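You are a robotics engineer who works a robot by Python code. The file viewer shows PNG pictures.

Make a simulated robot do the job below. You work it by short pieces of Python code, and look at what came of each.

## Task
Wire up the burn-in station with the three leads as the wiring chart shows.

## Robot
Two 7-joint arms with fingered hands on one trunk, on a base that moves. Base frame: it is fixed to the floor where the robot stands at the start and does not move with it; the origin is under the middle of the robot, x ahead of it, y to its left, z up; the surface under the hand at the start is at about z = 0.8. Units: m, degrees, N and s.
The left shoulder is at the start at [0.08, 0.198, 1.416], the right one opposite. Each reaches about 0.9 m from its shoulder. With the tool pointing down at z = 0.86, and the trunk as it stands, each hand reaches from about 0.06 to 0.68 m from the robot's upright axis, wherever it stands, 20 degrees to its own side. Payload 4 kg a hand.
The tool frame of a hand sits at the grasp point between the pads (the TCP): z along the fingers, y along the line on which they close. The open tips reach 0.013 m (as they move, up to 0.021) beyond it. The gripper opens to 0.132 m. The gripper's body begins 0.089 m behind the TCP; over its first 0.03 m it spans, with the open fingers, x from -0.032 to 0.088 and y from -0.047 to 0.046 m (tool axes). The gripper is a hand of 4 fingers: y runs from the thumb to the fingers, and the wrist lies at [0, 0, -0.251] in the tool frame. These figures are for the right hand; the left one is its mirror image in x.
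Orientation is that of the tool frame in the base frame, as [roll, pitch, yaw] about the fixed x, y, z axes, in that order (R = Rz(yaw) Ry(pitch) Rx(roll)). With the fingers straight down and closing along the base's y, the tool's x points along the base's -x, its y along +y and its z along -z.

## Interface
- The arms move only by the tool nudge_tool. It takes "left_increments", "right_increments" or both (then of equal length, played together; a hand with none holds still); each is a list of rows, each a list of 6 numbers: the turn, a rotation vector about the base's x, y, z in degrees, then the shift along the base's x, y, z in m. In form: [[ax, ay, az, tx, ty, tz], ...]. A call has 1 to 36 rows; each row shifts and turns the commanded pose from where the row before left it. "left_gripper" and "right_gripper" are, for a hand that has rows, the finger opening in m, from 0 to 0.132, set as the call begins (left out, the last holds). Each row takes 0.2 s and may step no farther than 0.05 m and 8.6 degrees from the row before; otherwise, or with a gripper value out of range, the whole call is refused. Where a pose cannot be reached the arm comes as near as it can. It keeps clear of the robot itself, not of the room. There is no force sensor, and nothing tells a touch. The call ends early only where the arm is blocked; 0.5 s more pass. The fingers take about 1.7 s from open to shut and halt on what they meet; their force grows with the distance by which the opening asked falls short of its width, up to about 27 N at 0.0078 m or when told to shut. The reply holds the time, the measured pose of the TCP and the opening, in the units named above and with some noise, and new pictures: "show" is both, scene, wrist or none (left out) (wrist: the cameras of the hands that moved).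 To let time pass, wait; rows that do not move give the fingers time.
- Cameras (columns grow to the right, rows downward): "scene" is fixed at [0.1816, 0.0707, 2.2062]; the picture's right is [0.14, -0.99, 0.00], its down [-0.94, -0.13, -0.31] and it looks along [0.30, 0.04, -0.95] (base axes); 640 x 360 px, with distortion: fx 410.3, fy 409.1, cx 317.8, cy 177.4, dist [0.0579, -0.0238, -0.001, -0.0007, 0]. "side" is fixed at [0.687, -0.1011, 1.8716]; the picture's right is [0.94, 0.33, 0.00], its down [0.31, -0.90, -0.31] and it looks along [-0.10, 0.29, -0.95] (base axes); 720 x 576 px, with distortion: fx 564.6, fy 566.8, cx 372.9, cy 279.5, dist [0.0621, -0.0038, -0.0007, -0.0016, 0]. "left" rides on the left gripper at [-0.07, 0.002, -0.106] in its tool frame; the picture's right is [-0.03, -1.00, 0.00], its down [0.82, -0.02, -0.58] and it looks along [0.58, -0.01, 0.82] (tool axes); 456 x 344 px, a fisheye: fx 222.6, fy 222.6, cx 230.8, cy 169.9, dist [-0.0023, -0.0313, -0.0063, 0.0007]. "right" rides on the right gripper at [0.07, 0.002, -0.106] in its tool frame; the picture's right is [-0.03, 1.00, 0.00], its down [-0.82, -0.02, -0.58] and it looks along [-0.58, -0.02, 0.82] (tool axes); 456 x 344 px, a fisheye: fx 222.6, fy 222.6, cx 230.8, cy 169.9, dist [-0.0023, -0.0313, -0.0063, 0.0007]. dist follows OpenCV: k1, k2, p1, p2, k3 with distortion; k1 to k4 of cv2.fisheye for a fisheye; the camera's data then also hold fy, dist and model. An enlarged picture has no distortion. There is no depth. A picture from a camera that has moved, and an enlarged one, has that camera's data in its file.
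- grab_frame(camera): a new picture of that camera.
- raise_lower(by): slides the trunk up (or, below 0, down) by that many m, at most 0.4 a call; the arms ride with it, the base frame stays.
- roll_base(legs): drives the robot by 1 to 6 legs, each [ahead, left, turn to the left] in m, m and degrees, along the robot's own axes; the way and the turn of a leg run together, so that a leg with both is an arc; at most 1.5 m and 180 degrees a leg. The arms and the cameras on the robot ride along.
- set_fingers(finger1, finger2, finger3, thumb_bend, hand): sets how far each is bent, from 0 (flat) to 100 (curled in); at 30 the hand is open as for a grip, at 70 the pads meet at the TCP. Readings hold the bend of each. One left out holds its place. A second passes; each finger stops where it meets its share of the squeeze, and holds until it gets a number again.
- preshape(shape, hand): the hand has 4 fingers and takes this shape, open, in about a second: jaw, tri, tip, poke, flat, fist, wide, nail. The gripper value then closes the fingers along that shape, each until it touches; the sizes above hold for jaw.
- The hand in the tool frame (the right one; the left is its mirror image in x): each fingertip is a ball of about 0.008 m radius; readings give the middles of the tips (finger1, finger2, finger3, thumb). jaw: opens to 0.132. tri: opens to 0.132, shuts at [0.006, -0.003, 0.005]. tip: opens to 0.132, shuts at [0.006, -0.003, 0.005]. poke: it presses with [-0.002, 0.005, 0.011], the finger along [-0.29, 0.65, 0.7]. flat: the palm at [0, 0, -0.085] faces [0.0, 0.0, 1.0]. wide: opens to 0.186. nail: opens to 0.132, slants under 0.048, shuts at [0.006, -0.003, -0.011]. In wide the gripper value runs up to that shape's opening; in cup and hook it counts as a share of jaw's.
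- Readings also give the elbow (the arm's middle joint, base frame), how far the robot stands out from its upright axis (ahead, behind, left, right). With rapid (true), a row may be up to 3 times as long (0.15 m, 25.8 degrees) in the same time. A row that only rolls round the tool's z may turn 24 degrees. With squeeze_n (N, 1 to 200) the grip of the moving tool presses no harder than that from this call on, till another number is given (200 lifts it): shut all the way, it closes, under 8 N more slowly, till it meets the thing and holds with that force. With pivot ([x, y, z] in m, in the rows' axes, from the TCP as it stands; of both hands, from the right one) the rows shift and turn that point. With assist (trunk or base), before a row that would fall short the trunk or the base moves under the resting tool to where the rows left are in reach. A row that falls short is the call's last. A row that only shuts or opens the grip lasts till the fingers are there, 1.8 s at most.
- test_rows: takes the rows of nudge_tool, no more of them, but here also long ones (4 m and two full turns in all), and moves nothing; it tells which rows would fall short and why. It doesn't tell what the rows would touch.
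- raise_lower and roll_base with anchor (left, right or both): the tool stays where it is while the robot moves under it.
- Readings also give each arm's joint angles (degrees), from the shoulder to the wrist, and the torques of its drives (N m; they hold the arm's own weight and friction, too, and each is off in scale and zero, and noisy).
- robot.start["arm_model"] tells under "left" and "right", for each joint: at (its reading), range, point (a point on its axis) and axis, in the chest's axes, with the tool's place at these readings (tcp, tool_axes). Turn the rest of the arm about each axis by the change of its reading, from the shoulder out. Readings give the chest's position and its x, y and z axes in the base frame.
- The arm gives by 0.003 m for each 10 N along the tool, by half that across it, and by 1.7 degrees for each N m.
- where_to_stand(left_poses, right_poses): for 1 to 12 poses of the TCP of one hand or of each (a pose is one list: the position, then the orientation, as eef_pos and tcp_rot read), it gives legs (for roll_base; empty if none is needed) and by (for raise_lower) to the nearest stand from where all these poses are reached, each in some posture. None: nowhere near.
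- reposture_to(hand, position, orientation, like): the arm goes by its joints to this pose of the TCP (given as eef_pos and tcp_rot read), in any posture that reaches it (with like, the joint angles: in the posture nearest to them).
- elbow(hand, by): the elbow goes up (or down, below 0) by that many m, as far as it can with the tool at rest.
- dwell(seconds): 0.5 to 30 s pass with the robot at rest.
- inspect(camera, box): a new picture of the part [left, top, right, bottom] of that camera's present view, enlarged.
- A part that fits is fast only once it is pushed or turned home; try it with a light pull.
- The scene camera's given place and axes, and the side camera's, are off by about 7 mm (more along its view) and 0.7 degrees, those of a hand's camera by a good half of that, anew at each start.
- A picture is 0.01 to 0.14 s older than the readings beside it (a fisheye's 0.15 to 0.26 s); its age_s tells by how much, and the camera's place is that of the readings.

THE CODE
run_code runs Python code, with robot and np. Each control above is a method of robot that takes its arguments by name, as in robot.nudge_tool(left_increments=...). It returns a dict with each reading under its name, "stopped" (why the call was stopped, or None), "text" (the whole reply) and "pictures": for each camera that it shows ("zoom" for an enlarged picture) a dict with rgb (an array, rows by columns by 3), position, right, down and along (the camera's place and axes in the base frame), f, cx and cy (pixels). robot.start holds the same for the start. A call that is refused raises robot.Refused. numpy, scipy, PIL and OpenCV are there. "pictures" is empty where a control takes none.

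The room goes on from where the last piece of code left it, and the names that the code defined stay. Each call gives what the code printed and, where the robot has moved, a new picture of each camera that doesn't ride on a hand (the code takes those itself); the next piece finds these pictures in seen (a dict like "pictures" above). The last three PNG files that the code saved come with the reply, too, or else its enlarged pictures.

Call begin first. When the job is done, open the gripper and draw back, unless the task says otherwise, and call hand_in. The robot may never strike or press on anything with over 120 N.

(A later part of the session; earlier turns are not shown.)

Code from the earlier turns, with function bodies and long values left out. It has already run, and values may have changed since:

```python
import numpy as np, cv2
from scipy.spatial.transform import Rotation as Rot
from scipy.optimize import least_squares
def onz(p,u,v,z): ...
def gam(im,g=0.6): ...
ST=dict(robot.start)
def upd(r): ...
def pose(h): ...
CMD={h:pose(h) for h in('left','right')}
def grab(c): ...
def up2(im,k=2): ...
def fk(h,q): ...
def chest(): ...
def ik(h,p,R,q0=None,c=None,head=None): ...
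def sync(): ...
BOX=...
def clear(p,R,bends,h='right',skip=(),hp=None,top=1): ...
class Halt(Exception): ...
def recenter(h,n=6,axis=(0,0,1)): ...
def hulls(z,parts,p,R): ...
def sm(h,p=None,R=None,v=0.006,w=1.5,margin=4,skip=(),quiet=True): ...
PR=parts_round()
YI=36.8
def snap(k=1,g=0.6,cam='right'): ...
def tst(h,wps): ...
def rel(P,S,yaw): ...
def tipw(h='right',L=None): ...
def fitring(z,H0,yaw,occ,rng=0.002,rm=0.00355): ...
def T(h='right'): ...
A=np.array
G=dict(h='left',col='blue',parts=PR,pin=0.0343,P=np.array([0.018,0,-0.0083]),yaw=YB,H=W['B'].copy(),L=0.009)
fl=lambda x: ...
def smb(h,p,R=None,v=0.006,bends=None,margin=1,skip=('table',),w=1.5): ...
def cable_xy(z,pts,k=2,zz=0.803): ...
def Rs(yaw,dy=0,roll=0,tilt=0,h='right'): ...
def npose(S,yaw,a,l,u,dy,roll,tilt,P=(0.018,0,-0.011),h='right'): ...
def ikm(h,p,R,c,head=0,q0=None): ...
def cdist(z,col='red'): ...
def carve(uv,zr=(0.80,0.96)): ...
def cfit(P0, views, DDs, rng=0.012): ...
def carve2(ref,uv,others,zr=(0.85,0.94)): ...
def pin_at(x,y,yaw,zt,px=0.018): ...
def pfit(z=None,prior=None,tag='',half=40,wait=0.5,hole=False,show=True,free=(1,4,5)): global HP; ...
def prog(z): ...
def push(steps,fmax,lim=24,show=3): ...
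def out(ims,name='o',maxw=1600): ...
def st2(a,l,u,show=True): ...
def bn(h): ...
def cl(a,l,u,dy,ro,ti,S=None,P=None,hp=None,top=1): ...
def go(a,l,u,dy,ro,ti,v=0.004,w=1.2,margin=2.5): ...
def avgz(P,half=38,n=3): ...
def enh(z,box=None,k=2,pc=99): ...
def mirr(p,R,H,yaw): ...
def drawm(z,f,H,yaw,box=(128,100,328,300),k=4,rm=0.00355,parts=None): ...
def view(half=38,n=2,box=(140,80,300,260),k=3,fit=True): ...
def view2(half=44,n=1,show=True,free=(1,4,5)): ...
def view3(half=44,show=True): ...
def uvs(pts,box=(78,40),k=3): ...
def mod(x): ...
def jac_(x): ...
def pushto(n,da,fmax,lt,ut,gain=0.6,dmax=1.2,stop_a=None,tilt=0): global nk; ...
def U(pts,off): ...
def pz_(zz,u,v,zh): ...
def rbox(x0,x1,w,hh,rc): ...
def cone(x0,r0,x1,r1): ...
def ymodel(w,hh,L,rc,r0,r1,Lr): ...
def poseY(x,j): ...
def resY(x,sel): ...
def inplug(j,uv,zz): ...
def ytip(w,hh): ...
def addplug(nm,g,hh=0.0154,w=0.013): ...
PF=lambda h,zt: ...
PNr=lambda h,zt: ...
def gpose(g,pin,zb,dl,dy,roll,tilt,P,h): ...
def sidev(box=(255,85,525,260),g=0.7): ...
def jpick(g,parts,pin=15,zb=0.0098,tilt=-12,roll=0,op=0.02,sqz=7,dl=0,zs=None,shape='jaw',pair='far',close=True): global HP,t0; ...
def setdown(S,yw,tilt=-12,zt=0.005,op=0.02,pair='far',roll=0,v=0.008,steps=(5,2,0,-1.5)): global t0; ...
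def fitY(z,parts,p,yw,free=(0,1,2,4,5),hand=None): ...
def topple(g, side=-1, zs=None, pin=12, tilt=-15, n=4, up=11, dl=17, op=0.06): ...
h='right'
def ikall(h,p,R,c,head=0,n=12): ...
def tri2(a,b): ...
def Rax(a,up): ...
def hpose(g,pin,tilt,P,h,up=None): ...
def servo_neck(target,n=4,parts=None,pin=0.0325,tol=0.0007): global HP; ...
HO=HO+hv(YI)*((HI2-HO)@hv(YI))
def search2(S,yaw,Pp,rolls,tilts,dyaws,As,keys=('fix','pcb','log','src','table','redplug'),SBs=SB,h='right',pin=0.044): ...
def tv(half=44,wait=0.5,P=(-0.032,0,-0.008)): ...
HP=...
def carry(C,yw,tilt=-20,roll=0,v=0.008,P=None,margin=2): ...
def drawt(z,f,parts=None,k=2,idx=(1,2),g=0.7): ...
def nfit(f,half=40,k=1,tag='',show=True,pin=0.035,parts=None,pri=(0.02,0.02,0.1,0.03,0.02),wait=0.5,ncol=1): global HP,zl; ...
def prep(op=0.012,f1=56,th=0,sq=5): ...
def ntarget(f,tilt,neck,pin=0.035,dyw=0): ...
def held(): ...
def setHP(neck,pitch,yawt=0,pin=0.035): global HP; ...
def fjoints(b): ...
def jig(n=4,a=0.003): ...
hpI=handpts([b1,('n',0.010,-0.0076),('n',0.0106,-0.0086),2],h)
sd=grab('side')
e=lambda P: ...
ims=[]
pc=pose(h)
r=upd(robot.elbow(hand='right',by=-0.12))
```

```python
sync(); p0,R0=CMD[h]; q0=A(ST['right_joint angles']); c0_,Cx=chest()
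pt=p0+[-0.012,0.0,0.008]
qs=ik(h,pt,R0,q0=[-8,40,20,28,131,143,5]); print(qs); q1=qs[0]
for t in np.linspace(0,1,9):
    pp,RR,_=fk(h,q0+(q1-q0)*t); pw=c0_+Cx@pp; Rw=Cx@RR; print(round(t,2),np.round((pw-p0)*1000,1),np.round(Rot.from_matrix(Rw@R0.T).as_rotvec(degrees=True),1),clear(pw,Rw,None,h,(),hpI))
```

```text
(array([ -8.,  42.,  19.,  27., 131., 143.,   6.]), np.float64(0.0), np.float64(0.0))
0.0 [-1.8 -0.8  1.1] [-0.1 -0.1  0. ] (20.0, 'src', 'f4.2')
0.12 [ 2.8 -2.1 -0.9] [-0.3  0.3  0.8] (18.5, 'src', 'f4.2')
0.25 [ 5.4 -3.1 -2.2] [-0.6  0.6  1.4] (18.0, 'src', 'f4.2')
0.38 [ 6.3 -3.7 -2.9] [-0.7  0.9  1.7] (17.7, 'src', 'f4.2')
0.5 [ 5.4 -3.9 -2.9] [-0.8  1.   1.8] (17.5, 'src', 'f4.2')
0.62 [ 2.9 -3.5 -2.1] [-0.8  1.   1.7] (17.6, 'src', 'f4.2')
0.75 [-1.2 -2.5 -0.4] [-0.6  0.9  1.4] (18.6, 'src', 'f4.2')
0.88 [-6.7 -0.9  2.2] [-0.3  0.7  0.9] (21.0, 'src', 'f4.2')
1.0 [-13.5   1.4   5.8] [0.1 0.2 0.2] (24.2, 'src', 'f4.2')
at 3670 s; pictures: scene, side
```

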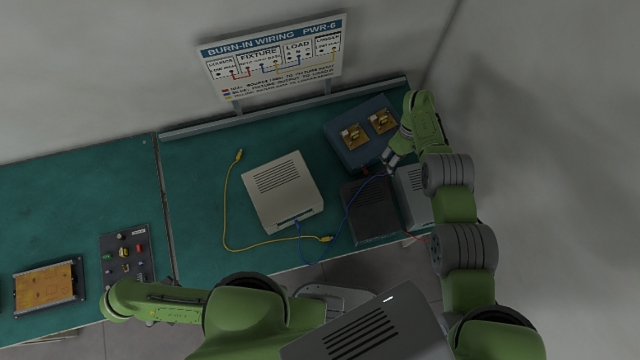

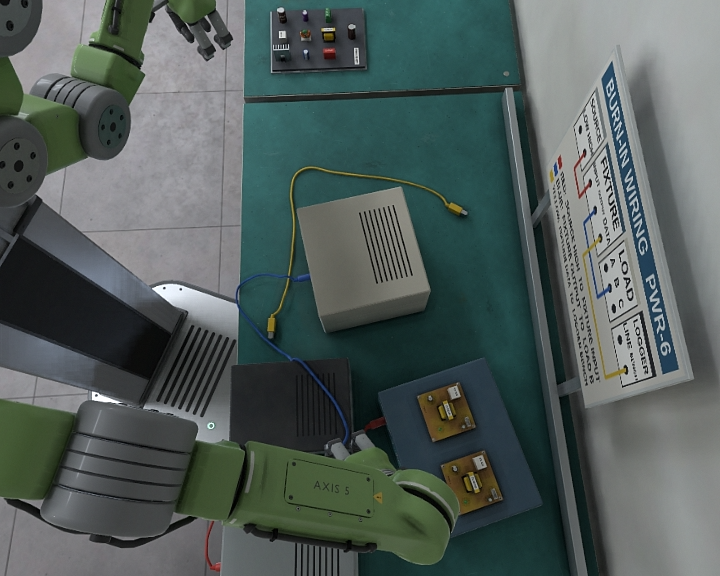

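```python
ims=[]
r=upd(robot.reposture_to(hand='right',position=list(map(float,pt)),orientation=list(map(float,Rot.from_matrix(R0).as_euler('xyz',degrees=True))),like=list(map(float,q1))))
sync(); print(ST['right_joint angles'],T(h),np.round((pose(h)[0]-pt)*1000,1)); f=nfit(held(),half=44,tag='b')
if ST['right_joint angles'][2]>8 and T(h)[1][1]-T(h)[2][1]>19:
    r=upd(robot.roll_base(legs=[[0.085,0,0]],anchor='right')); print([l for l in r['text'].split('\n') if not l.startswith(('left','right_'))])
    sync(); print(ST['right_joint angles']); f=nfit(held(),half=44,tag='c')
ims.append(snap(1,0.6,'right')); out(ims,'o',1900)
```

```text
[-7.8, 62.1, -27.7, 57.8, 123.8, 152.1, -0.9] [[18.4, 25.5, 5.5], [-18.5, 10.0, -7.6], [-17.9, -10.6, -8.6], [18.5, -97.9, -10.3]] [0.  1.6 1.3]
b neck in tool [-17.8   0.2  -9.4] pitch in tool 11.5 yaw -0.6 world [35.  -5.1] 304 0.06 [[10.0, -7.6], [-10.6, -8.6]]
at 3673 s; pictures: scene, side, o.png
```

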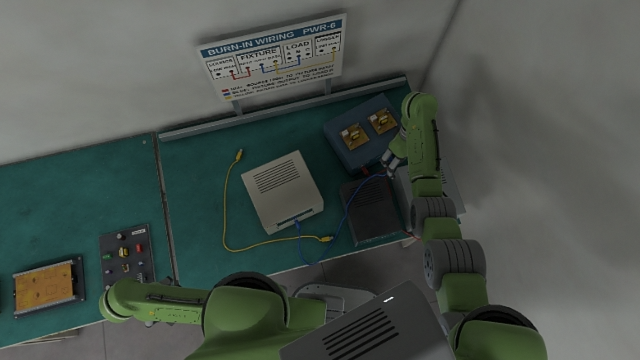

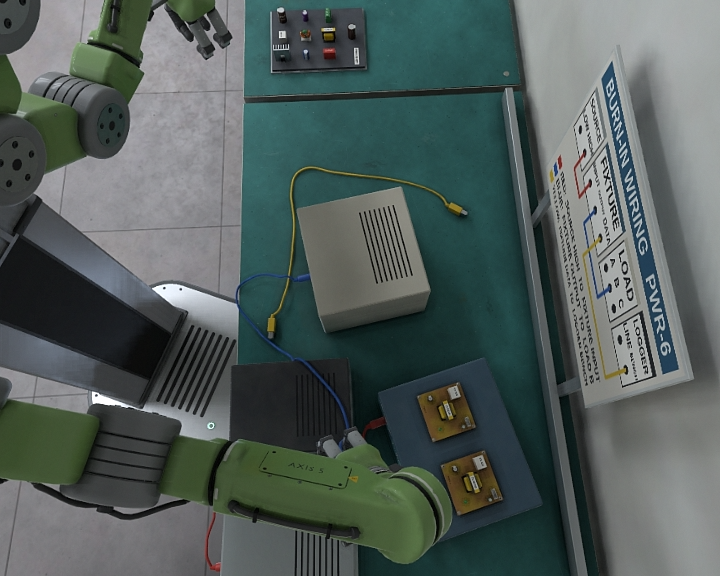

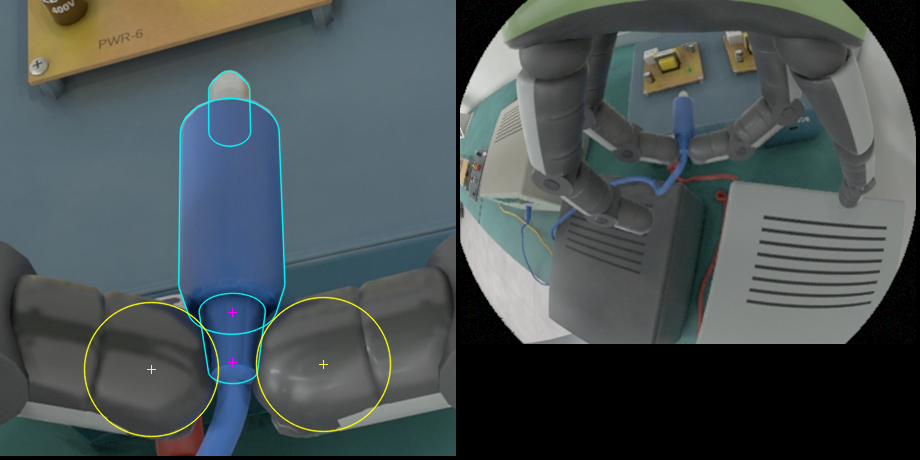

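```python
ims=[]
r=upd(robot.roll_base(legs=[[0.085,0,0]],anchor='right')); print([l for l in r['text'].split('\n') if not l.startswith(('left','right_'))])
sync(); print(ST['right_joint angles'],ST['right_elbow']); f=nfit(held(),half=44,tag='c')
ims.append(snap(1,0.6,'right')); out(ims,'o',1900)
ps=[npose(HO,YI,a,0,u,-3,17,-16,G['P'],h) for a,u in ((-49,125),(-49,60),(-49,0),(-25,0))]
print(tst(h,ps))
```

```text
['clock: 3674.5', 'trunk travel left (down, up): [-0.842, -0.002]', 'robot x, y, heading: [0.0872, -0.0054, -0.7]', 'stands out: [0.708, 0.275, 0.573, 0.275]', 'chest position: [0.0928, -0.0038, 1.4323]', 'chest axes: [[1.0, -0.0072, -0.0028], [0.0072, 1.0, -0.0007], [0.0028, 0.0007, 1.0]]', 'cut short: leg 1']
[-7.9, 58.5, -27.7, 64.5, 115.9, 161.3, -8.5] [0.4238, -0.1685, 1.221]
c neck in tool [-17.8   0.2  -9.4] pitch in tool 11.4 yaw -0.6 world [35.  -5.1] 302 0.05 [[10.0, -7.6], [-10.6, -8.6]]
right hand would fall short: row 2, 3, 4 (row 2: the arm is stretched; short by 0.055 m and 0.0 degrees; the last pose is in reach with the trunk moved by -0.2 m; with assist the robot looks for a place from which the rows are in reach)
at 3676 s; pictures: scene, side, o.png
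```

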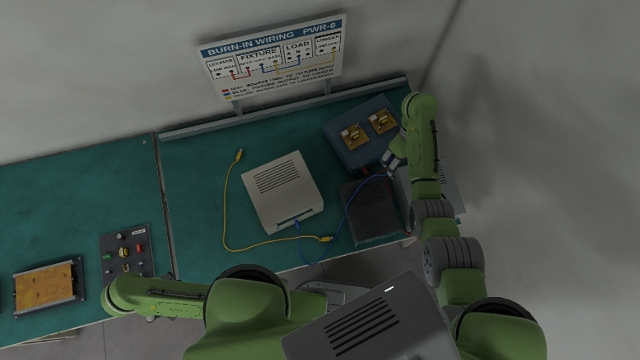

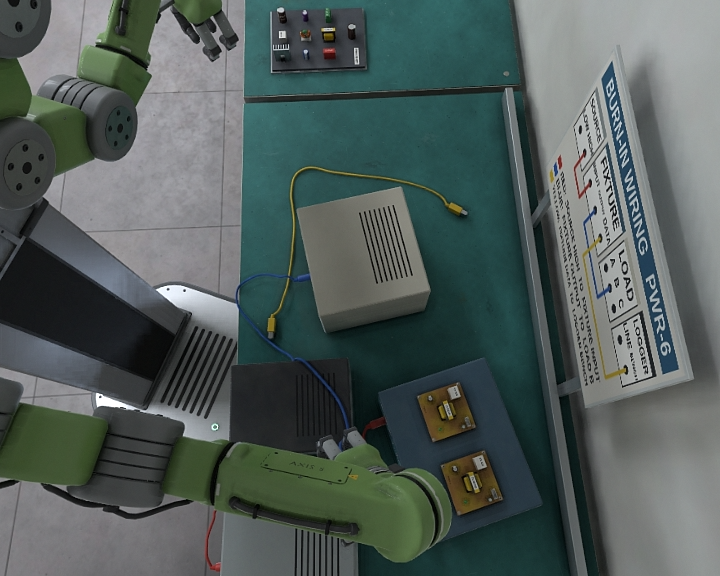

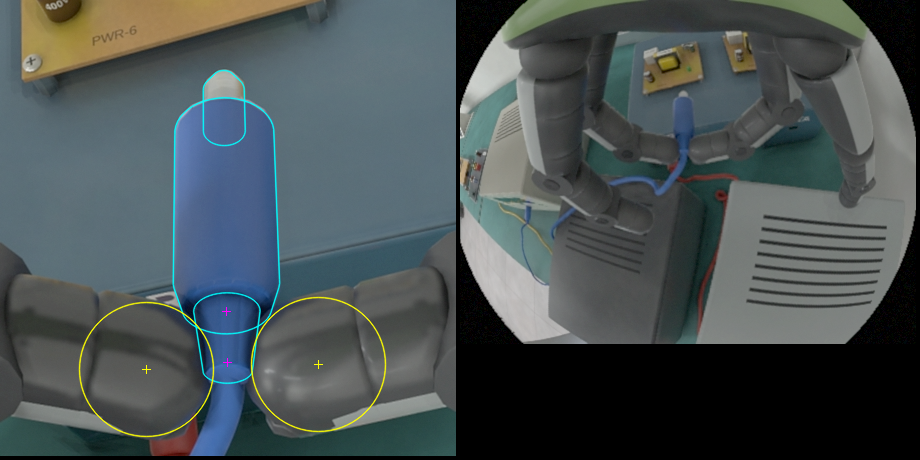

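```python
ims=[]
sync(); p0,R0=CMD[h]; q0=A(ST['right_joint angles']); c0_,Cx=chest()
pt=p0+[-0.045,0.005,0.004]
qs=ik(h,pt,R0,q0=[-8,20,48,22,128,147,3]); print(qs); q1=qs[0]
cs=[]
for t in np.linspace(0,1,9):
    pp,RR,_=fk(h,q0+(q1-q0)*t); pw=c0_+Cx@pp; Rw=Cx@RR; cs.append(clear(pw,Rw,None,h,(),hpI)); print(round(t,2),np.round((pw-p0)*1000,1),cs[-1])
if min(cs)[0]>12:
    r=upd(robot.reposture_to(hand='right',position=list(map(float,pt)),orientation=list(map(float,Rot.from_matrix(R0).as_euler('xyz',degrees=True))),like=list(map(float,q1))))
    sync(); print(ST['right_joint angles'],T(h),np.round((pose(h)[0]-pt)*1000,1)); f=nfit(held(),half=44,tag='b')
ims.append(snap(1,0.6,'right')); out(ims,'o',1900)
```

```text
(array([ -9.,  18.,  51.,  22., 127., 149.,   3.]), np.float64(0.0), np.float64(0.0))
0.0 [-1.7 -1.7  2.1] (28.0, 'src', 'f4.2')
0.12 [-0.7 -0.4 -2.8] (23.1, 'src', 'f4.2')
0.25 [-1.6  0.8 -6.1] (19.8, 'src', 'f4.2')
0.38 [-4.2  1.8 -7.9] (18.0, 'src', 'f4.2')
0.5 [-8.7  2.6 -8.1] (17.7, 'src', 'f4.2')
0.62 [-15.    3.2  -6.8] (19.0, 'src', 'f4.2')
0.75 [-22.9   3.6  -3.9] (21.8, 'src', 'f4.2')
0.88 [-32.6   3.8   0.5] (26.1, 'src', 'f4.2')
1.0 [-43.8   3.9   6.3] (31.9, 'src', 'f4.2')
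[-8.6, 56.0, -27.7, 67.0, 112.4, 165.3, -11.5] [[18.4, 25.5, 5.5], [-18.5, 10.0, -7.6], [-17.9, -10.6, -8.6], [18.5, -97.9, -10.3]] [ 31.3  -0.6 -13.3]
b neck in tool [-17.5   0.2  -9.7] pitch in tool 10.8 yaw -0.6 world [35.3 -6.6] 253 0.11 [[10.0, -7.6], [-10.6, -8.6]]
at 3680 s; pictures: scene, side, o.png
```

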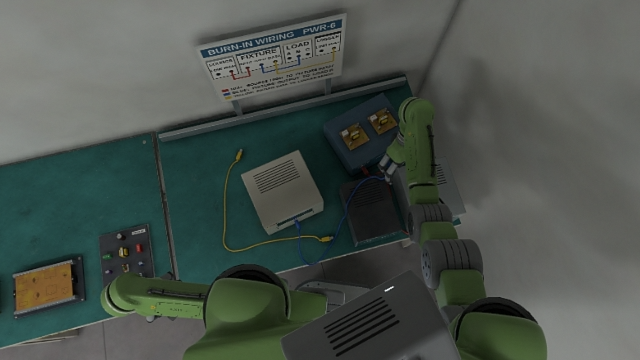

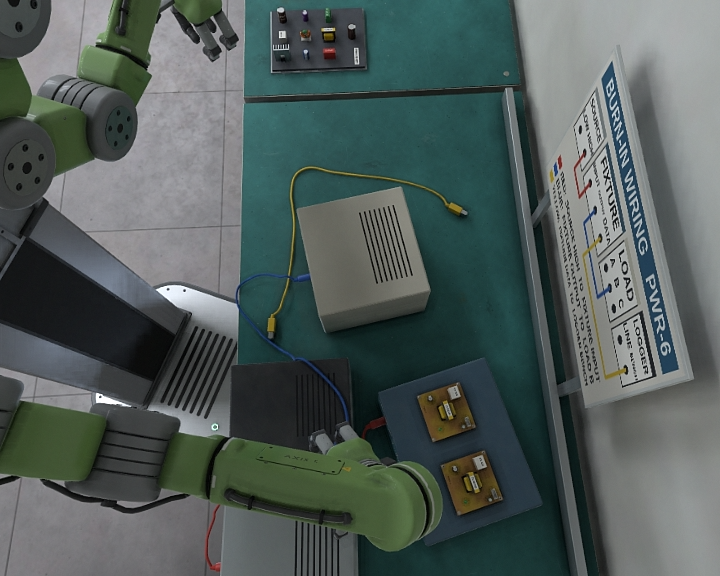

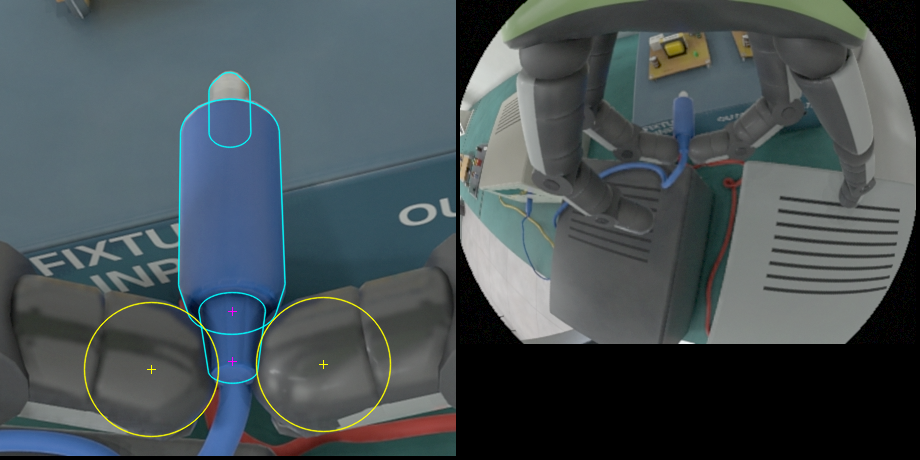

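```python
print(r['text'])
```

```text
clock: 3679.0
left_eef_pos: [0.1649, 0.5061, 1.0141]
left_tcp_rot: [-179.9, 0.1, 59.8]
left_grip_width: 0.0187
left_shape: nail
left_bend: [70.0, 70.0, 70.0, 55.0]
left_fingertips: [[-0.0189, 0.0185, -0.0116], [0.0182, 0.0173, -0.0113], [0.0177, -0.0174, -0.0105], [-0.0197, -0.0162, -0.0113]]
left_joint angles: [91.5, -43.6, 80.5, 72.5, 54.4, -140.6, -66.9]
left_joint torques: [0.16, 8.02, 9.07, 7.61, -0.11, -0.03, 0.07]
left_elbow: [0.1682, 0.2039, 1.2015]
right_eef_pos: [0.619, -0.1079, 0.97]
right_tcp_rot: [162.2, -16.8, -140.8]
right_grip_width: 0.1085
right_shape: fingers
right_bend: [60.0, 73.0, 73.0, 0.0]
right_fingertips: [[0.0184, 0.0255, 0.0055], [-0.0185, 0.01, -0.0076], [-0.0179, -0.0106, -0.0086], [0.0185, -0.0979, -0.0103]]
right_joint angles: [-8.6, 56.0, -27.7, 67.0, 112.4, 165.3, -11.5]
right_joint torques: [0.73, 22.26, 8.41, 5.65, 0.28, 0.31, -0.08]
right_elbow: [0.4173, -0.1679, 1.2097]
trunk travel left (down, up): [-0.842, -0.002]
robot x, y, heading: [0.0872, -0.0053, -0.7]
stands out: [0.695, 0.275, 0.573, 0.275]
chest position: [0.0903, -0.0051, 1.4331]
chest axes: [[1.0, -0.0072, -0.0019], [0.0072, 1.0, -0.0008], [0.0019, 0.0008, 1.0]]
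at 3680 s; pictures: none, as the robot has not moved
```

```python
p0,R0=pose(h); c0_,Cx=chest(); q=A(ST['right_joint angles'])
for q3 in (-27.7,-20,-10,0,10,20,30,40,50):
    def ff(x):
        qq=np.r_[x[:2],q3,x[2:]]; pp,RR,_=fk(h,qq); return np.r_[(c0_+Cx@pp-p0)*1000,Rot.from_matrix(Cx@RR@R0.T).as_rotvec()*300]
    s=least_squares(ff,np.r_[q[:2],q[3:]]); q=np.r_[s.x[:2],q3,s.x[2:]]; J=fk(h,q)[2]
    print(np.round(q),round(np.linalg.norm(s.fun),1),np.round(c0_+Cx@A(J[3][0] if isinstance(J[3],(tuple,list)) else J[3]),3))
```

```text
[ -9.  57. -28.  65. 116. 161.  -8.] 0.0 [ 0.417 -0.168  1.213]
[ -9.  53. -20.  62. 114. 164. -10.] 0.0 [ 0.417 -0.168  1.209]
[ -9.  47. -10.  58. 113. 165. -11.] 0.0 [ 0.417 -0.168  1.208]
[ -9.  43.   0.  52. 115. 162.  -9.] 0.0 [ 0.417 -0.168  1.211]
[ -9.  39.  10.  45. 119. 158.  -5.] 0.0 [ 0.418 -0.168  1.218]
[ -9.  35.  20.  36. 125. 151.   0.] 0.0 [ 0.419 -0.168  1.23 ]
[ -9.  33.  30.  24. 131. 143.   6.] 0.0 [ 0.421 -0.168  1.249]
[ -9.  34.  40.   7. 139. 131.  14.] 0.0 [ 0.429 -0.167  1.283]
[ -9.  36.  50. -12. 147. 119.  21.] 7.5 [ 0.432 -0.166  1.321]
at 3680 s; pictures: none, as the robot has not moved
```

```python
ims=[]
sync(); print(rel(CMD[h][0]+CMD[h][1]@G['P'],HO,YI))
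print(go(-62,-18,132,-3,16,-15,v=0.004),ST['right_joint angles'],ST['right_elbow'])
for by in (-0.01,-0.01):
    r=upd(robot.elbow(hand='right',by=by)); print([l for l in r['text'].split('\n') if 'reach' in l],ST['right_joint angles'],ST['right_elbow'],np.round((pose(h)[0]-CMD[h][0])*1000,1))
f=nfit(held(),half=44,tag='b'); out(ims,'o',1900)
```

```text
[-80.39 -37.54 127.04]
Traceback (most recent call last):
  File "code450", line 3, in <module>
    print(go(-62,-18,132,-3,16,-15,v=0.004),ST['right_joint angles'],ST['right_elbow'])
          ~~^^^^^^^^^^^^^^^^^^^^^^^^^^^^^^^
  File "code302", line 7, in go
    sm(G['h'],p,R,v=v,w=w,margin=-50); G['cur']=[a,l,u,dy,ro,ti]; return c
    ~~^^^^^^^^^^^^^^^^^^^^^^^^^^^^^^^
  File "code79", line 14, in sm
    CMD[h]=(pm,Rm); raise Halt('move fell short %s %s %s'%(r['stopped'],extra,np.round((pm-pt)*1000,1)))
                    ^^^^^^^^^^^^^^^^^^^^^^^^^^^^^^^^^^^^^^^^^^^^^^^^^^^^^^^^^^^^^^^^^^^^^^^^^^^^^^^^^^^^
Halt: move fell short None [] [-17.8   4.    5.7]
at 3684 s; pictures: scene, side
```

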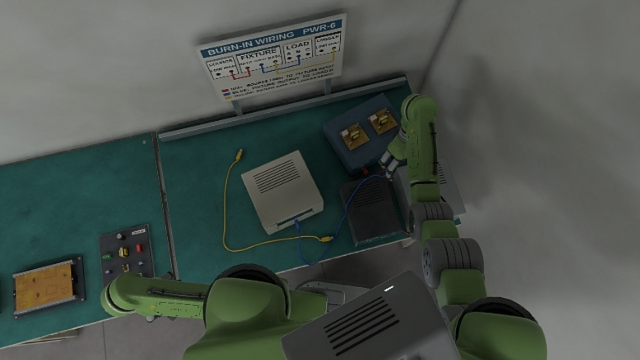

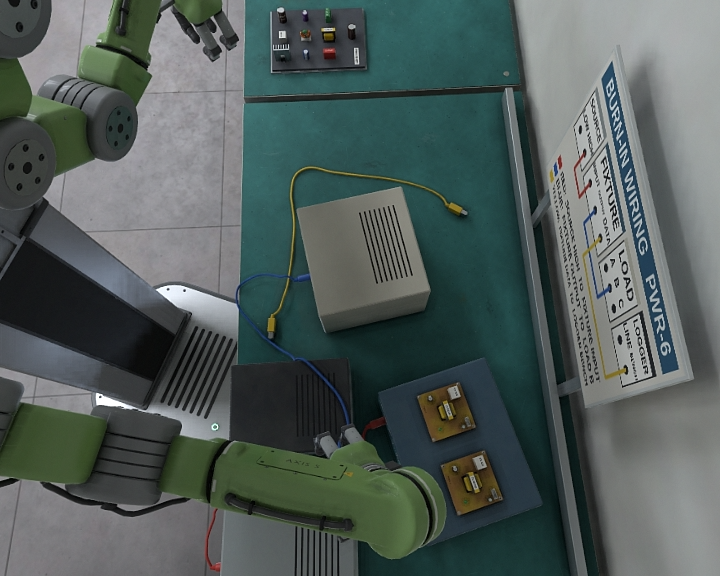

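```python
ims=[]
sync(); print(ST['right_joint angles'],rel(CMD[h][0]+CMD[h][1]@G['P'],HO,YI))
for i in range(2):
    p0,R0=CMD[h]
    try: sm(h,p0+[0.012,0,0],v=0.003,margin=5)
    except Halt as e: print(e)
    print(np.round((pose(h)[0]-p0)*1000,1),ST['right_joint angles'],ST['right_elbow']); sync()
print(rel(CMD[h][0]+CMD[h][1]@G['P'],HO,YI),np.round(Rot.from_matrix(CMD[h][1]@Rs(YI,-3,16,-15,h).T).as_rotvec(degrees=True),1))
for by in (-0.01,-0.01):
    r=upd(robot.elbow(hand='right',by=by)); print([l for l in r['text'].split('\n') if 'reach' in l],ST['right_joint angles'],ST['right_elbow'],np.round((pose(h)[0]-CMD[h][0])*1000,1))
f=nfit(held(),half=44,tag='b'); out(ims,'o',1900)
```

```text
[-8.1, 57.3, -27.8, 66.5, 113.0, 165.3, -10.9] [-74.11 -31.98 137.68]
[10.3  0.3  2.8] [-7.9, 57.3, -23.2, 60.8, 118.1, 159.6, -6.1] [0.4287, -0.1685, 1.2245]
[13.1 -0.6 -1.5] [-7.8, 59.1, -19.8, 52.6, 125.4, 151.0, 0.8] [0.4422, -0.1678, 1.2402]
[-55.55 -17.6  139.25] [ 0.5  0.9 -0.2]
[] [-7.8, 59.1, -19.8, 52.7, 125.4, 151.0, 0.8] [0.444, -0.1693, 1.2393] [0. 0. 0.]
[] [-7.8, 59.1, -19.8, 52.7, 125.4, 151.0, 0.8] [0.444, -0.1693, 1.2393] [0. 0. 0.]
b neck in tool [-17.8   0.3  -9.2] pitch in tool 11.9 yaw -0.6 world [34.1 -4.4] 311 0.06 [[10.0, -7.6], [-10.6, -8.6]]
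at 3693 s; pictures: scene, side, o.png
```

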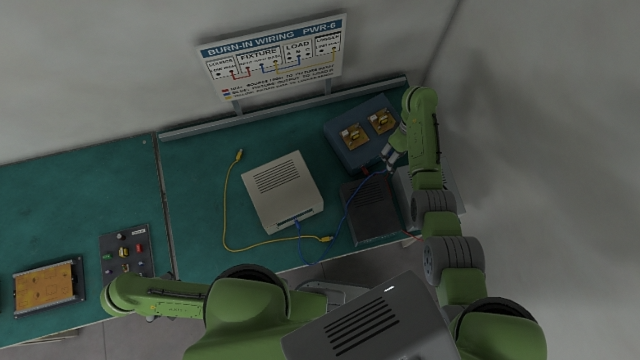

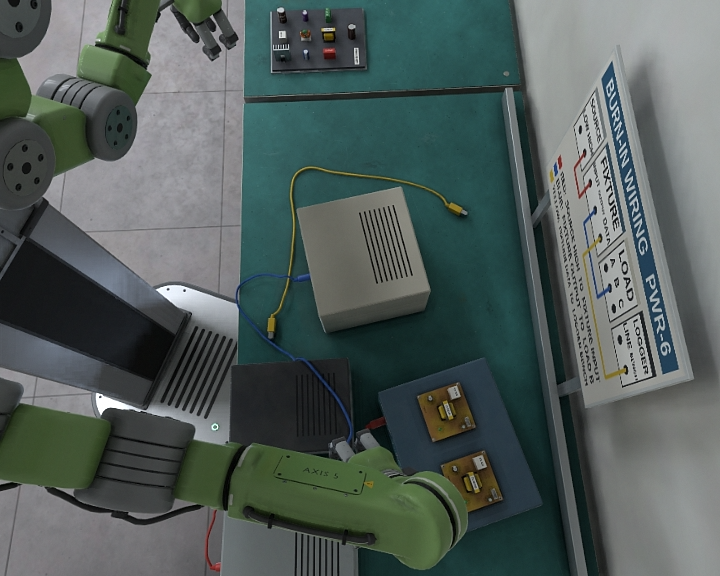

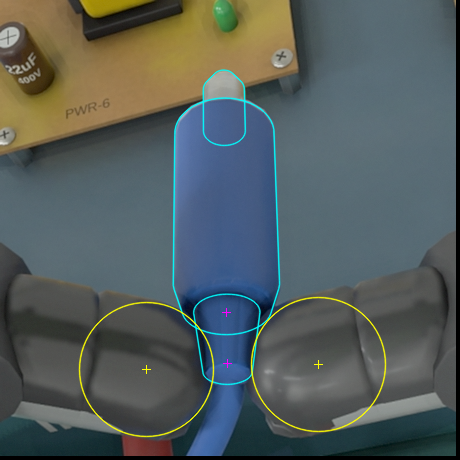

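```python
ims=[]
sync(); p0,R0=CMD[h]
qs=ik(h,p0,R0,q0=[-8,42,22,25,135,138,8]); print(qs)
r=upd(robot.reposture_to(hand='right',position=list(map(float,p0)),orientation=list(map(float,Rot.from_matrix(R0).as_euler('xyz',degrees=True))),like=list(map(float,qs[0]))))
print(ST['clock'],ST['right_joint angles'],np.round((pose(h)[0]-p0)*1000,1)); sync(); print(ST['right_joint angles'],ST['chest position'])
f=nfit(held(),half=44,tag='b'); out(ims,'o',1900)
```

```text
(array([ -8.,  45.,  18.,  23., 135., 138.,  10.]), np.float64(0.0), np.float64(0.0))
3694.9 [-7.8, 59.8, -19.1, 50.0, 127.8, 148.0, 3.1] [ 3.1  1.9 -2.1]
[-7.7, 59.0, -19.9, 53.5, 124.2, 152.4, -0.4] [0.0904, -0.0051, 1.4331]
b neck in tool [-17.8   0.2  -9.1] pitch in tool 11.9 yaw -0.6 world [34.  -4.5] 309 0.07 [[10.0, -7.6], [-10.6, -8.6]]
at 3696 s; pictures: scene, side, o.png
```

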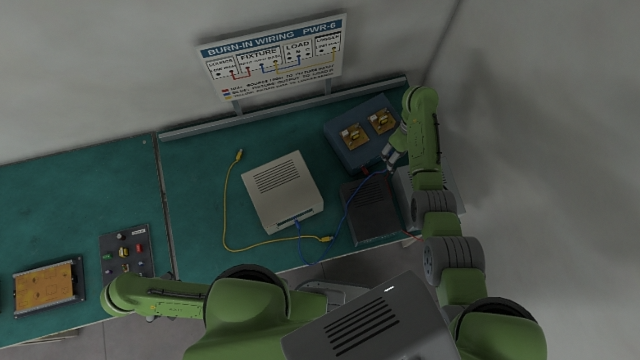

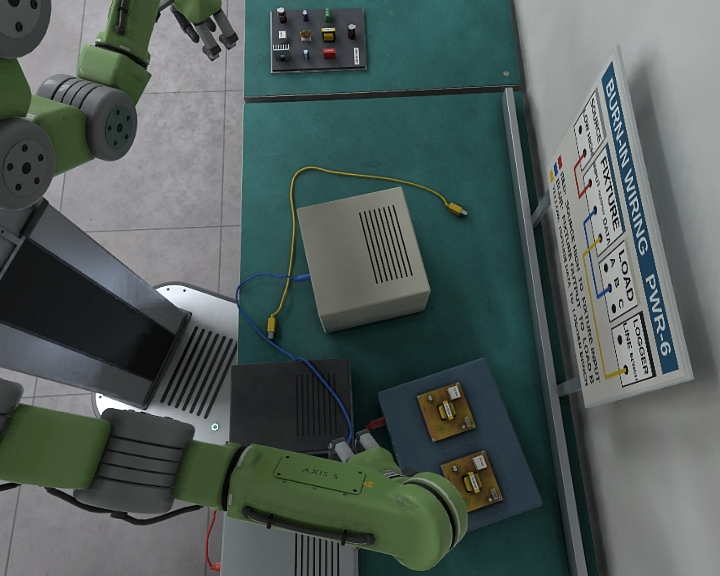

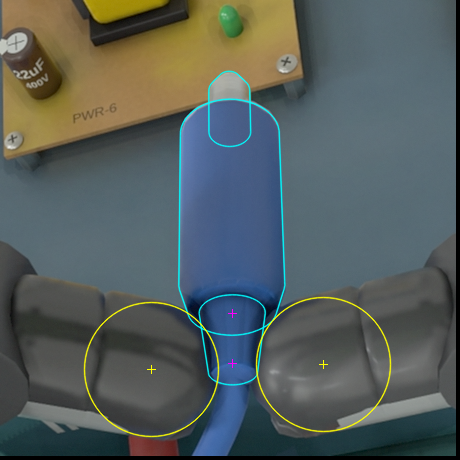

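```python
ims=[]
r=upd(robot.roll_base(legs=[[0.03,0,0]])); print([l for l in r['text'].split('\n') if not l.startswith(('left','right_'))])
sync(); print(rel(CMD[h][0]+CMD[h][1]@G['P'],HO,YI),ST['right_joint angles'])
recenter(h,2,axis=(1,0,0))
print(go(-48,-2,132,-3,16,-15,v=0.003),ST['right_joint angles'])
f=nfit(held(),half=44,tag='b'); ims.append(snap(1,0.6,'right')); out(ims,'o',1900)
```

```text
['clock: 3697.5', 'trunk travel left (down, up): [-0.842, -0.002]', 'robot x, y, heading: [0.1175, -0.0095, -0.3]', 'stands out: [0.728, 0.275, 0.573, 0.275]', 'chest position: [0.1239, -0.0046, 1.4327]', 'chest axes: [[1.0, -0.0071, -0.004], [0.0071, 1.0, -0.0008], [0.004, 0.0007, 1.0]]']
[-30.62   0.13 141.82] [-7.7, 59.1, -19.8, 53.0, 124.6, 152.0, 0.0]
recenter [ 1.  -1.   2.7] [ 0.    0.   -0.05] sd [0.1 0.4 0. ]
(27.1, 'src', 'f4.2') [-7.4, 54.3, -21.9, 63.4, 117.4, 159.5, -6.6]
b neck in tool [-17.8   0.2  -9.5] pitch in tool 10.8 yaw -0.5 world [34.6 -5. ] 311 0.05 [[10.0, -7.6], [-10.6, -8.6]]
at 3703 s; pictures: scene, side, o.png
```

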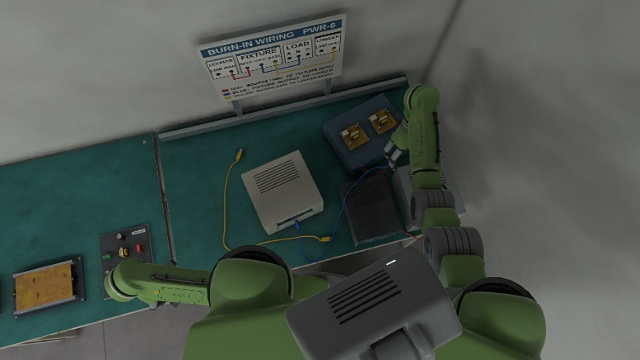

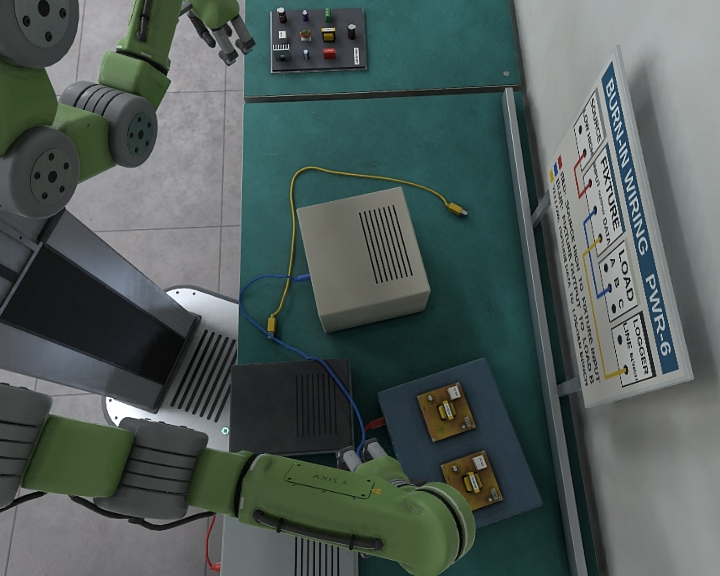

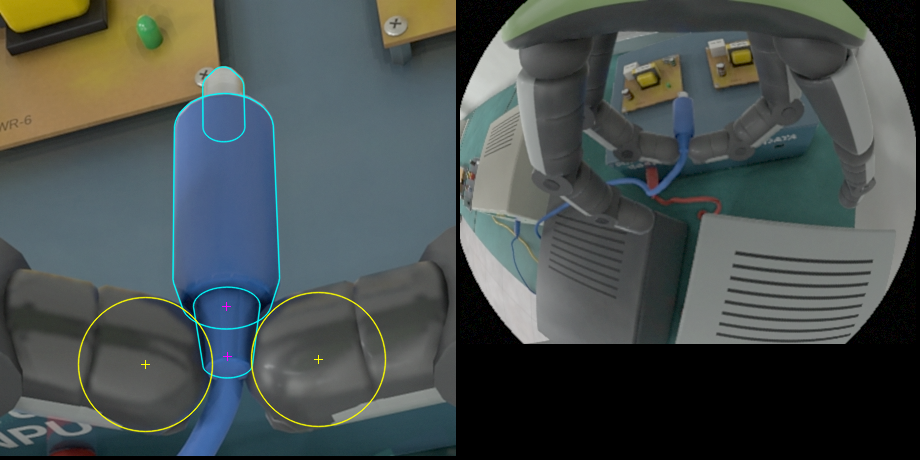

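```python
ims=[]
def down(by):
    p0,R0=CMD[h]; pm0=np.mean([upd(robot.dwell(seconds=0.5)) and pose(h)[0] for i in range(1)],0)
    c=min(clear(p0+[0,0,by*t],R0,None,h,(),hpI) for t in (0.5,1))
    if c[0]<3: raise Halt(c)
    r=upd(robot.raise_lower(by=by)); CMD[h]=(p0+[0,0,by],R0); CMD['left']=(CMD['left'][0]+[0,0,by],CMD['left'][1]); G['cur'][2]+=by*1000
    upd(robot.dwell(seconds=0.5)); print('down',G['cur'],c,'err',rel(pose(h)[0],CMD[h][0],YI),ST['chest position'][2],ST['right_joint angles'],r['stopped'])
down(-0.03); down(-0.03)
f=nfit(held(),half=44,tag='b'); ims.append(snap(2,0.6,'right')); out(ims,'o',1900)
for u in (60,45,30,15,0): print(u,cl(-48,-2,u,-3,16,-15,S=HO,P=G['P']),max((cl(a,l,u,-3,17,-16,S=HO,P=G['P']),a,l) for a in (-47,-49) for l in range(-6,7,1)))
```

```text
down [-48, -2, 102.0, -3, 16, -15] (10.3, 'src', 'f4.2') err [-0.72  0.01 -0.39] 1.4026 [-7.3, 54.1, -21.4, 63.3, 116.8, 160.1, -7.3] None
down [-48, -2, 72.0, -3, 16, -15] (9.0, 'src', 'f1.2') err [-1.9  -1.24  0.61] 1.3731 [-7.4, 53.6, -20.7, 63.1, 116.6, 160.3, -7.4] None
b neck in tool [-10.2  -1.2 -27.3] pitch in tool -12.5 yaw 1.9 world [ 44.1 -26.6] 236 0.26 [[10.0, -7.6], [-10.6, -8.6]]
60 (9.0, 'src', 'f1.2') ((10.8, 'src', 'f4.2'), -47, -4)
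45 (9.0, 'src', 'f1.2') ((9.2, 'src', 'f4.2'), -49, -3)
30 (8.5, 'log', 'f1.1') ((9.0, 'log', 'f1.1'), -47, -2)
15 (5.9, 'src', 'f1.0') ((7.3, 'src', 'f1.0'), -47, -3)
0 (4.0, 'src', 'f1.0') ((5.8, 'src', 'f1.0'), -47, -3)
at 3708 s; pictures: scene, side, o.png
```

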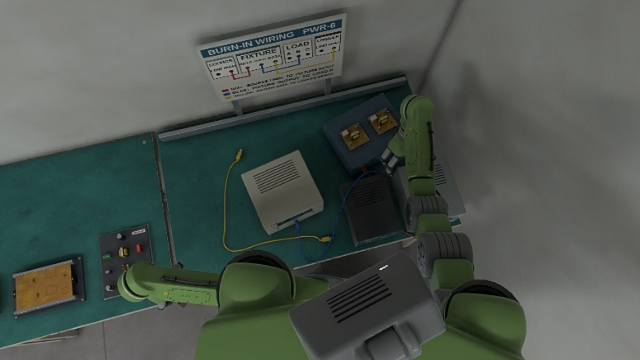

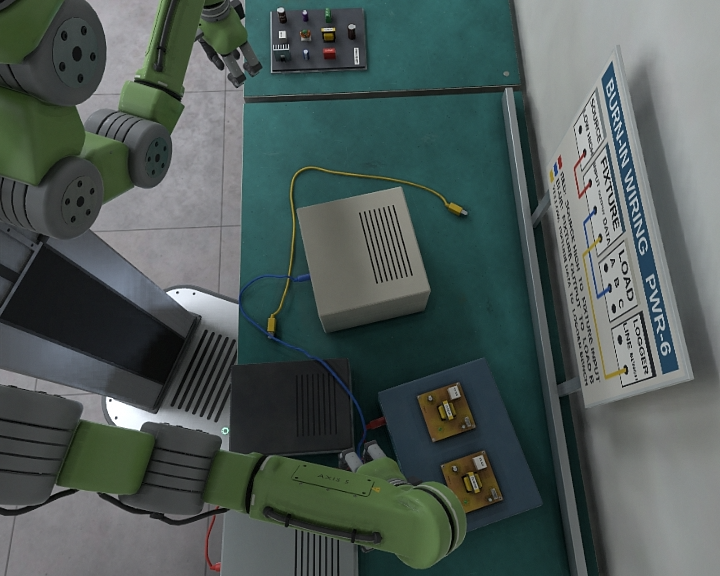

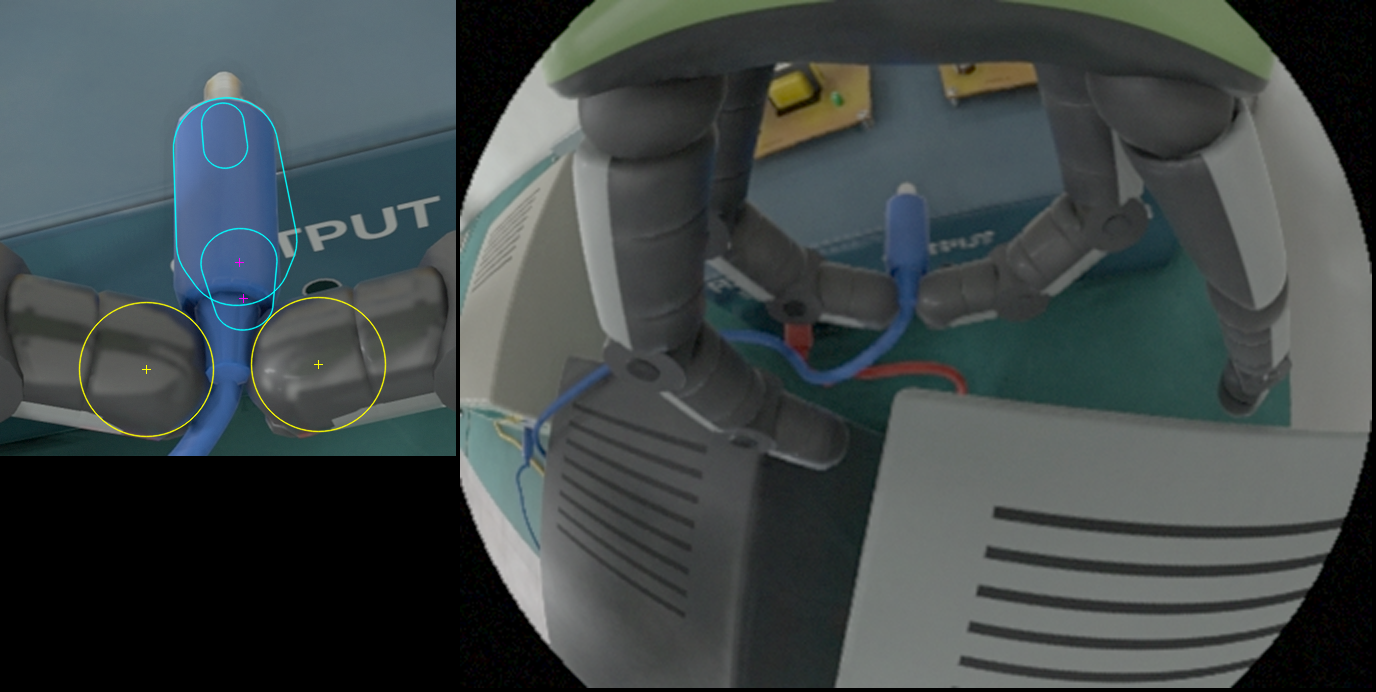

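```python
ims=[]
setHP((-0.0178,0.0002,-0.0088),11.5,-0.5); G['P']=A([-0.0178,0.0002,-0.0088])
c=rel(CMD[h][0]+CMD[h][1]@G['P'],HO,YI); G['cur']=[*c,-3,16,-15]; recenter(h,2)
print(go(-48,-3,62,-3,17,-16,v=0.003),ST['right_joint angles'])
down(-0.017); ims.append(snap(1,0.6,'right')); down(-0.017)
z,f=pfit(None,tag='p',half=44,show=False); ims.append(drawt(z,f,k=1)); ims.append(snap(2,0.6,'right')); out(ims,'o',1900); print(T(h))
```

```text
recenter [-1.3 -0.9  1.5] [ 0.02 -0.15 -0.23] sd [0.2 0.1 1.3]
(9.1, 'src', 'f1.2') [-7.4, 54.7, -18.8, 56.2, 123.2, 153.0, -1.7]
down [-48, -3, 45.0, -3, 17, -16] (8.7, 'log', 'f1.1') err [ 1.33 -1.63  1.36] 1.3572 [-7.4, 54.4, -18.3, 56.0, 123.3, 152.9, -1.6] None
down [-48, -3, 28.0, -3, 17, -16] (7.7, 'log', 'f1.1') err [0.83 0.37 0.86] 1.3419 [-7.4, 54.4, -18.1, 55.2, 124.5, 151.4, -0.4] None
p tip [-23.95  12.69  60.98] pitch 47.2 dyaw -36.9 n 220 0.26 
[[18.4, 25.5, 5.5], [-18.5, 10.0, -7.6], [-17.9, -10.6, -8.6], [18.5, -97.9, -10.3]]
at 3717 s; pictures: scene, side, o.png
```

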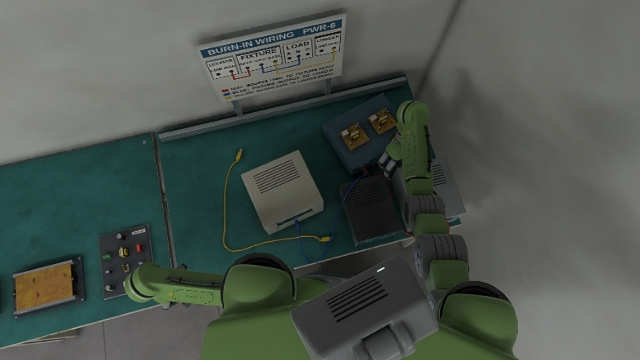

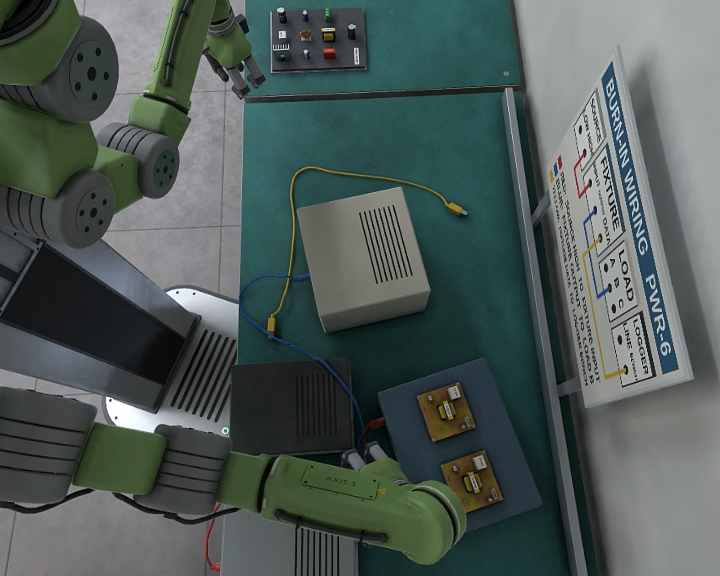

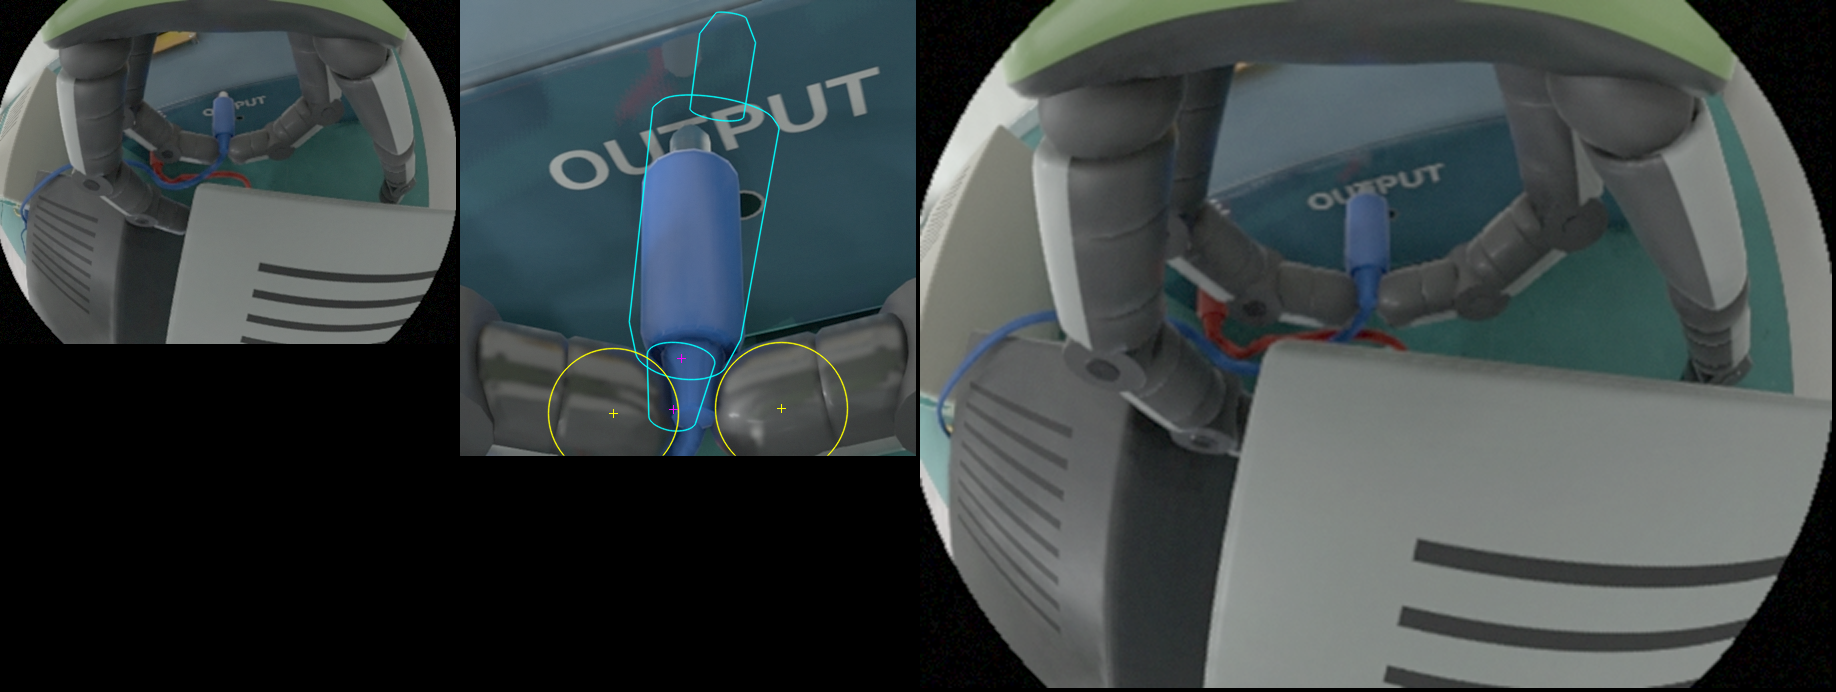

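```python
a=np.asarray(z['rgb'])[::-1,::-1].astype(int)
for nm,(u,v) in dict(plug=(230,240),plugL=(187,240),plugR=(274,260),face=(120,240),face2=(320,270),txt=(100,165),pin=(230,138)).items(): print(nm,a[v,u])
c,Rb,hb=BOX['src']; E=[c+Rb@(hb*A([1,s,1])) for s in (-1,-0.5,0)]
for u in (28,10,0):
  for a_ in (-48,-35):
    p,R=npose(HO,YI,a_,-2,u,-3,17,-16,G['P'],h); cam=p+R@A([0.07,0.002,-0.106]); 
    for nm,Q in (('hole',HO),('neck',p+R@G['P'])):
        t=(0.931-cam[2])/(Q[2]-cam[2]); X=cam+(Q-cam)*t; print(u,a_,nm,np.round(Rb.T@(X-c)*1000-hb*1000*A([1,-1,1]),1),end=' | ')
    print()
```

```text
plug [ 51  73 115]
plugL [ 52  84 146]
plugR [21 49 91]
face [24 45 55]
face2 [19 41 48]
txt [113 121 121]
pin [44 63 71]
28 -48 hole [18.1 20.9  0. ] | 28 -48 neck [ 4.3 21.2  0. ] | 
28 -35 hole [25.7 18.7  0. ] | 28 -35 neck [16.8 17.5  0. ] | 
10 -48 hole [ 9.9 25.9  0. ] | 10 -48 neck [-3.1 28.2  0. ] | 
10 -35 hole [18.5 23.4  0. ] | 10 -35 neck [ 9.4 24.6  0. ] | 
0 -48 hole [ 4.2 29.4  0. ] | 0 -48 neck [-7.2 32.2  0. ] | 
0 -35 hole [13.6 26.6  0. ] | 0 -35 neck [ 5.3 28.5  0. ] |
at 3717 s; pictures: none, as the robot has not moved
```

```python
ims=[]
def colmask(rgb,col):
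    a=cv2.GaussianBlur(np.asarray(rgb).astype(np.float32),(0,0),0.6); r,g,b=a[...,0],a[...,1],a[...,2]; s=r+g+b+20
    return {'red':(r-np.maximum(g,b))/s/0.035,'blue':(b-np.maximum(r,g))/s/0.105,'yellow':(np.minimum(r,g)-b)/s/0.07*(r>0.75*g)}[col]
setHP((-0.0178,0.0002,-0.0088),11.5,-0.5)
z=avgz(tipw(h,-0.010),44,3); z,f=pfit(z,tag='p',show=False); a=HP[1][:,0]; print('pitch in tool %.1f'%np.degrees(-np.arcsin(a[2])))
Hs=hulls(z,PR,f['p'],f['R']); Hn,sc,_=fitring(z,G['H'],YI,Hs,rng=0.004); print('ring',rel(Hn,HO,YI),sc)
ims.append(drawm(z,f,Hn,YI,(128,60,368,300),4)); out(ims,'o',1900)
```

```text
p tip [-4.16 -1.03 24.77] pitch -4.2 dyaw -2.4 n 313 0.06 
pitch in tool 12.7
ring [ 0.   0.5 -0.2] 0.47
at 3717 s; pictures: scene, side, o.png
```

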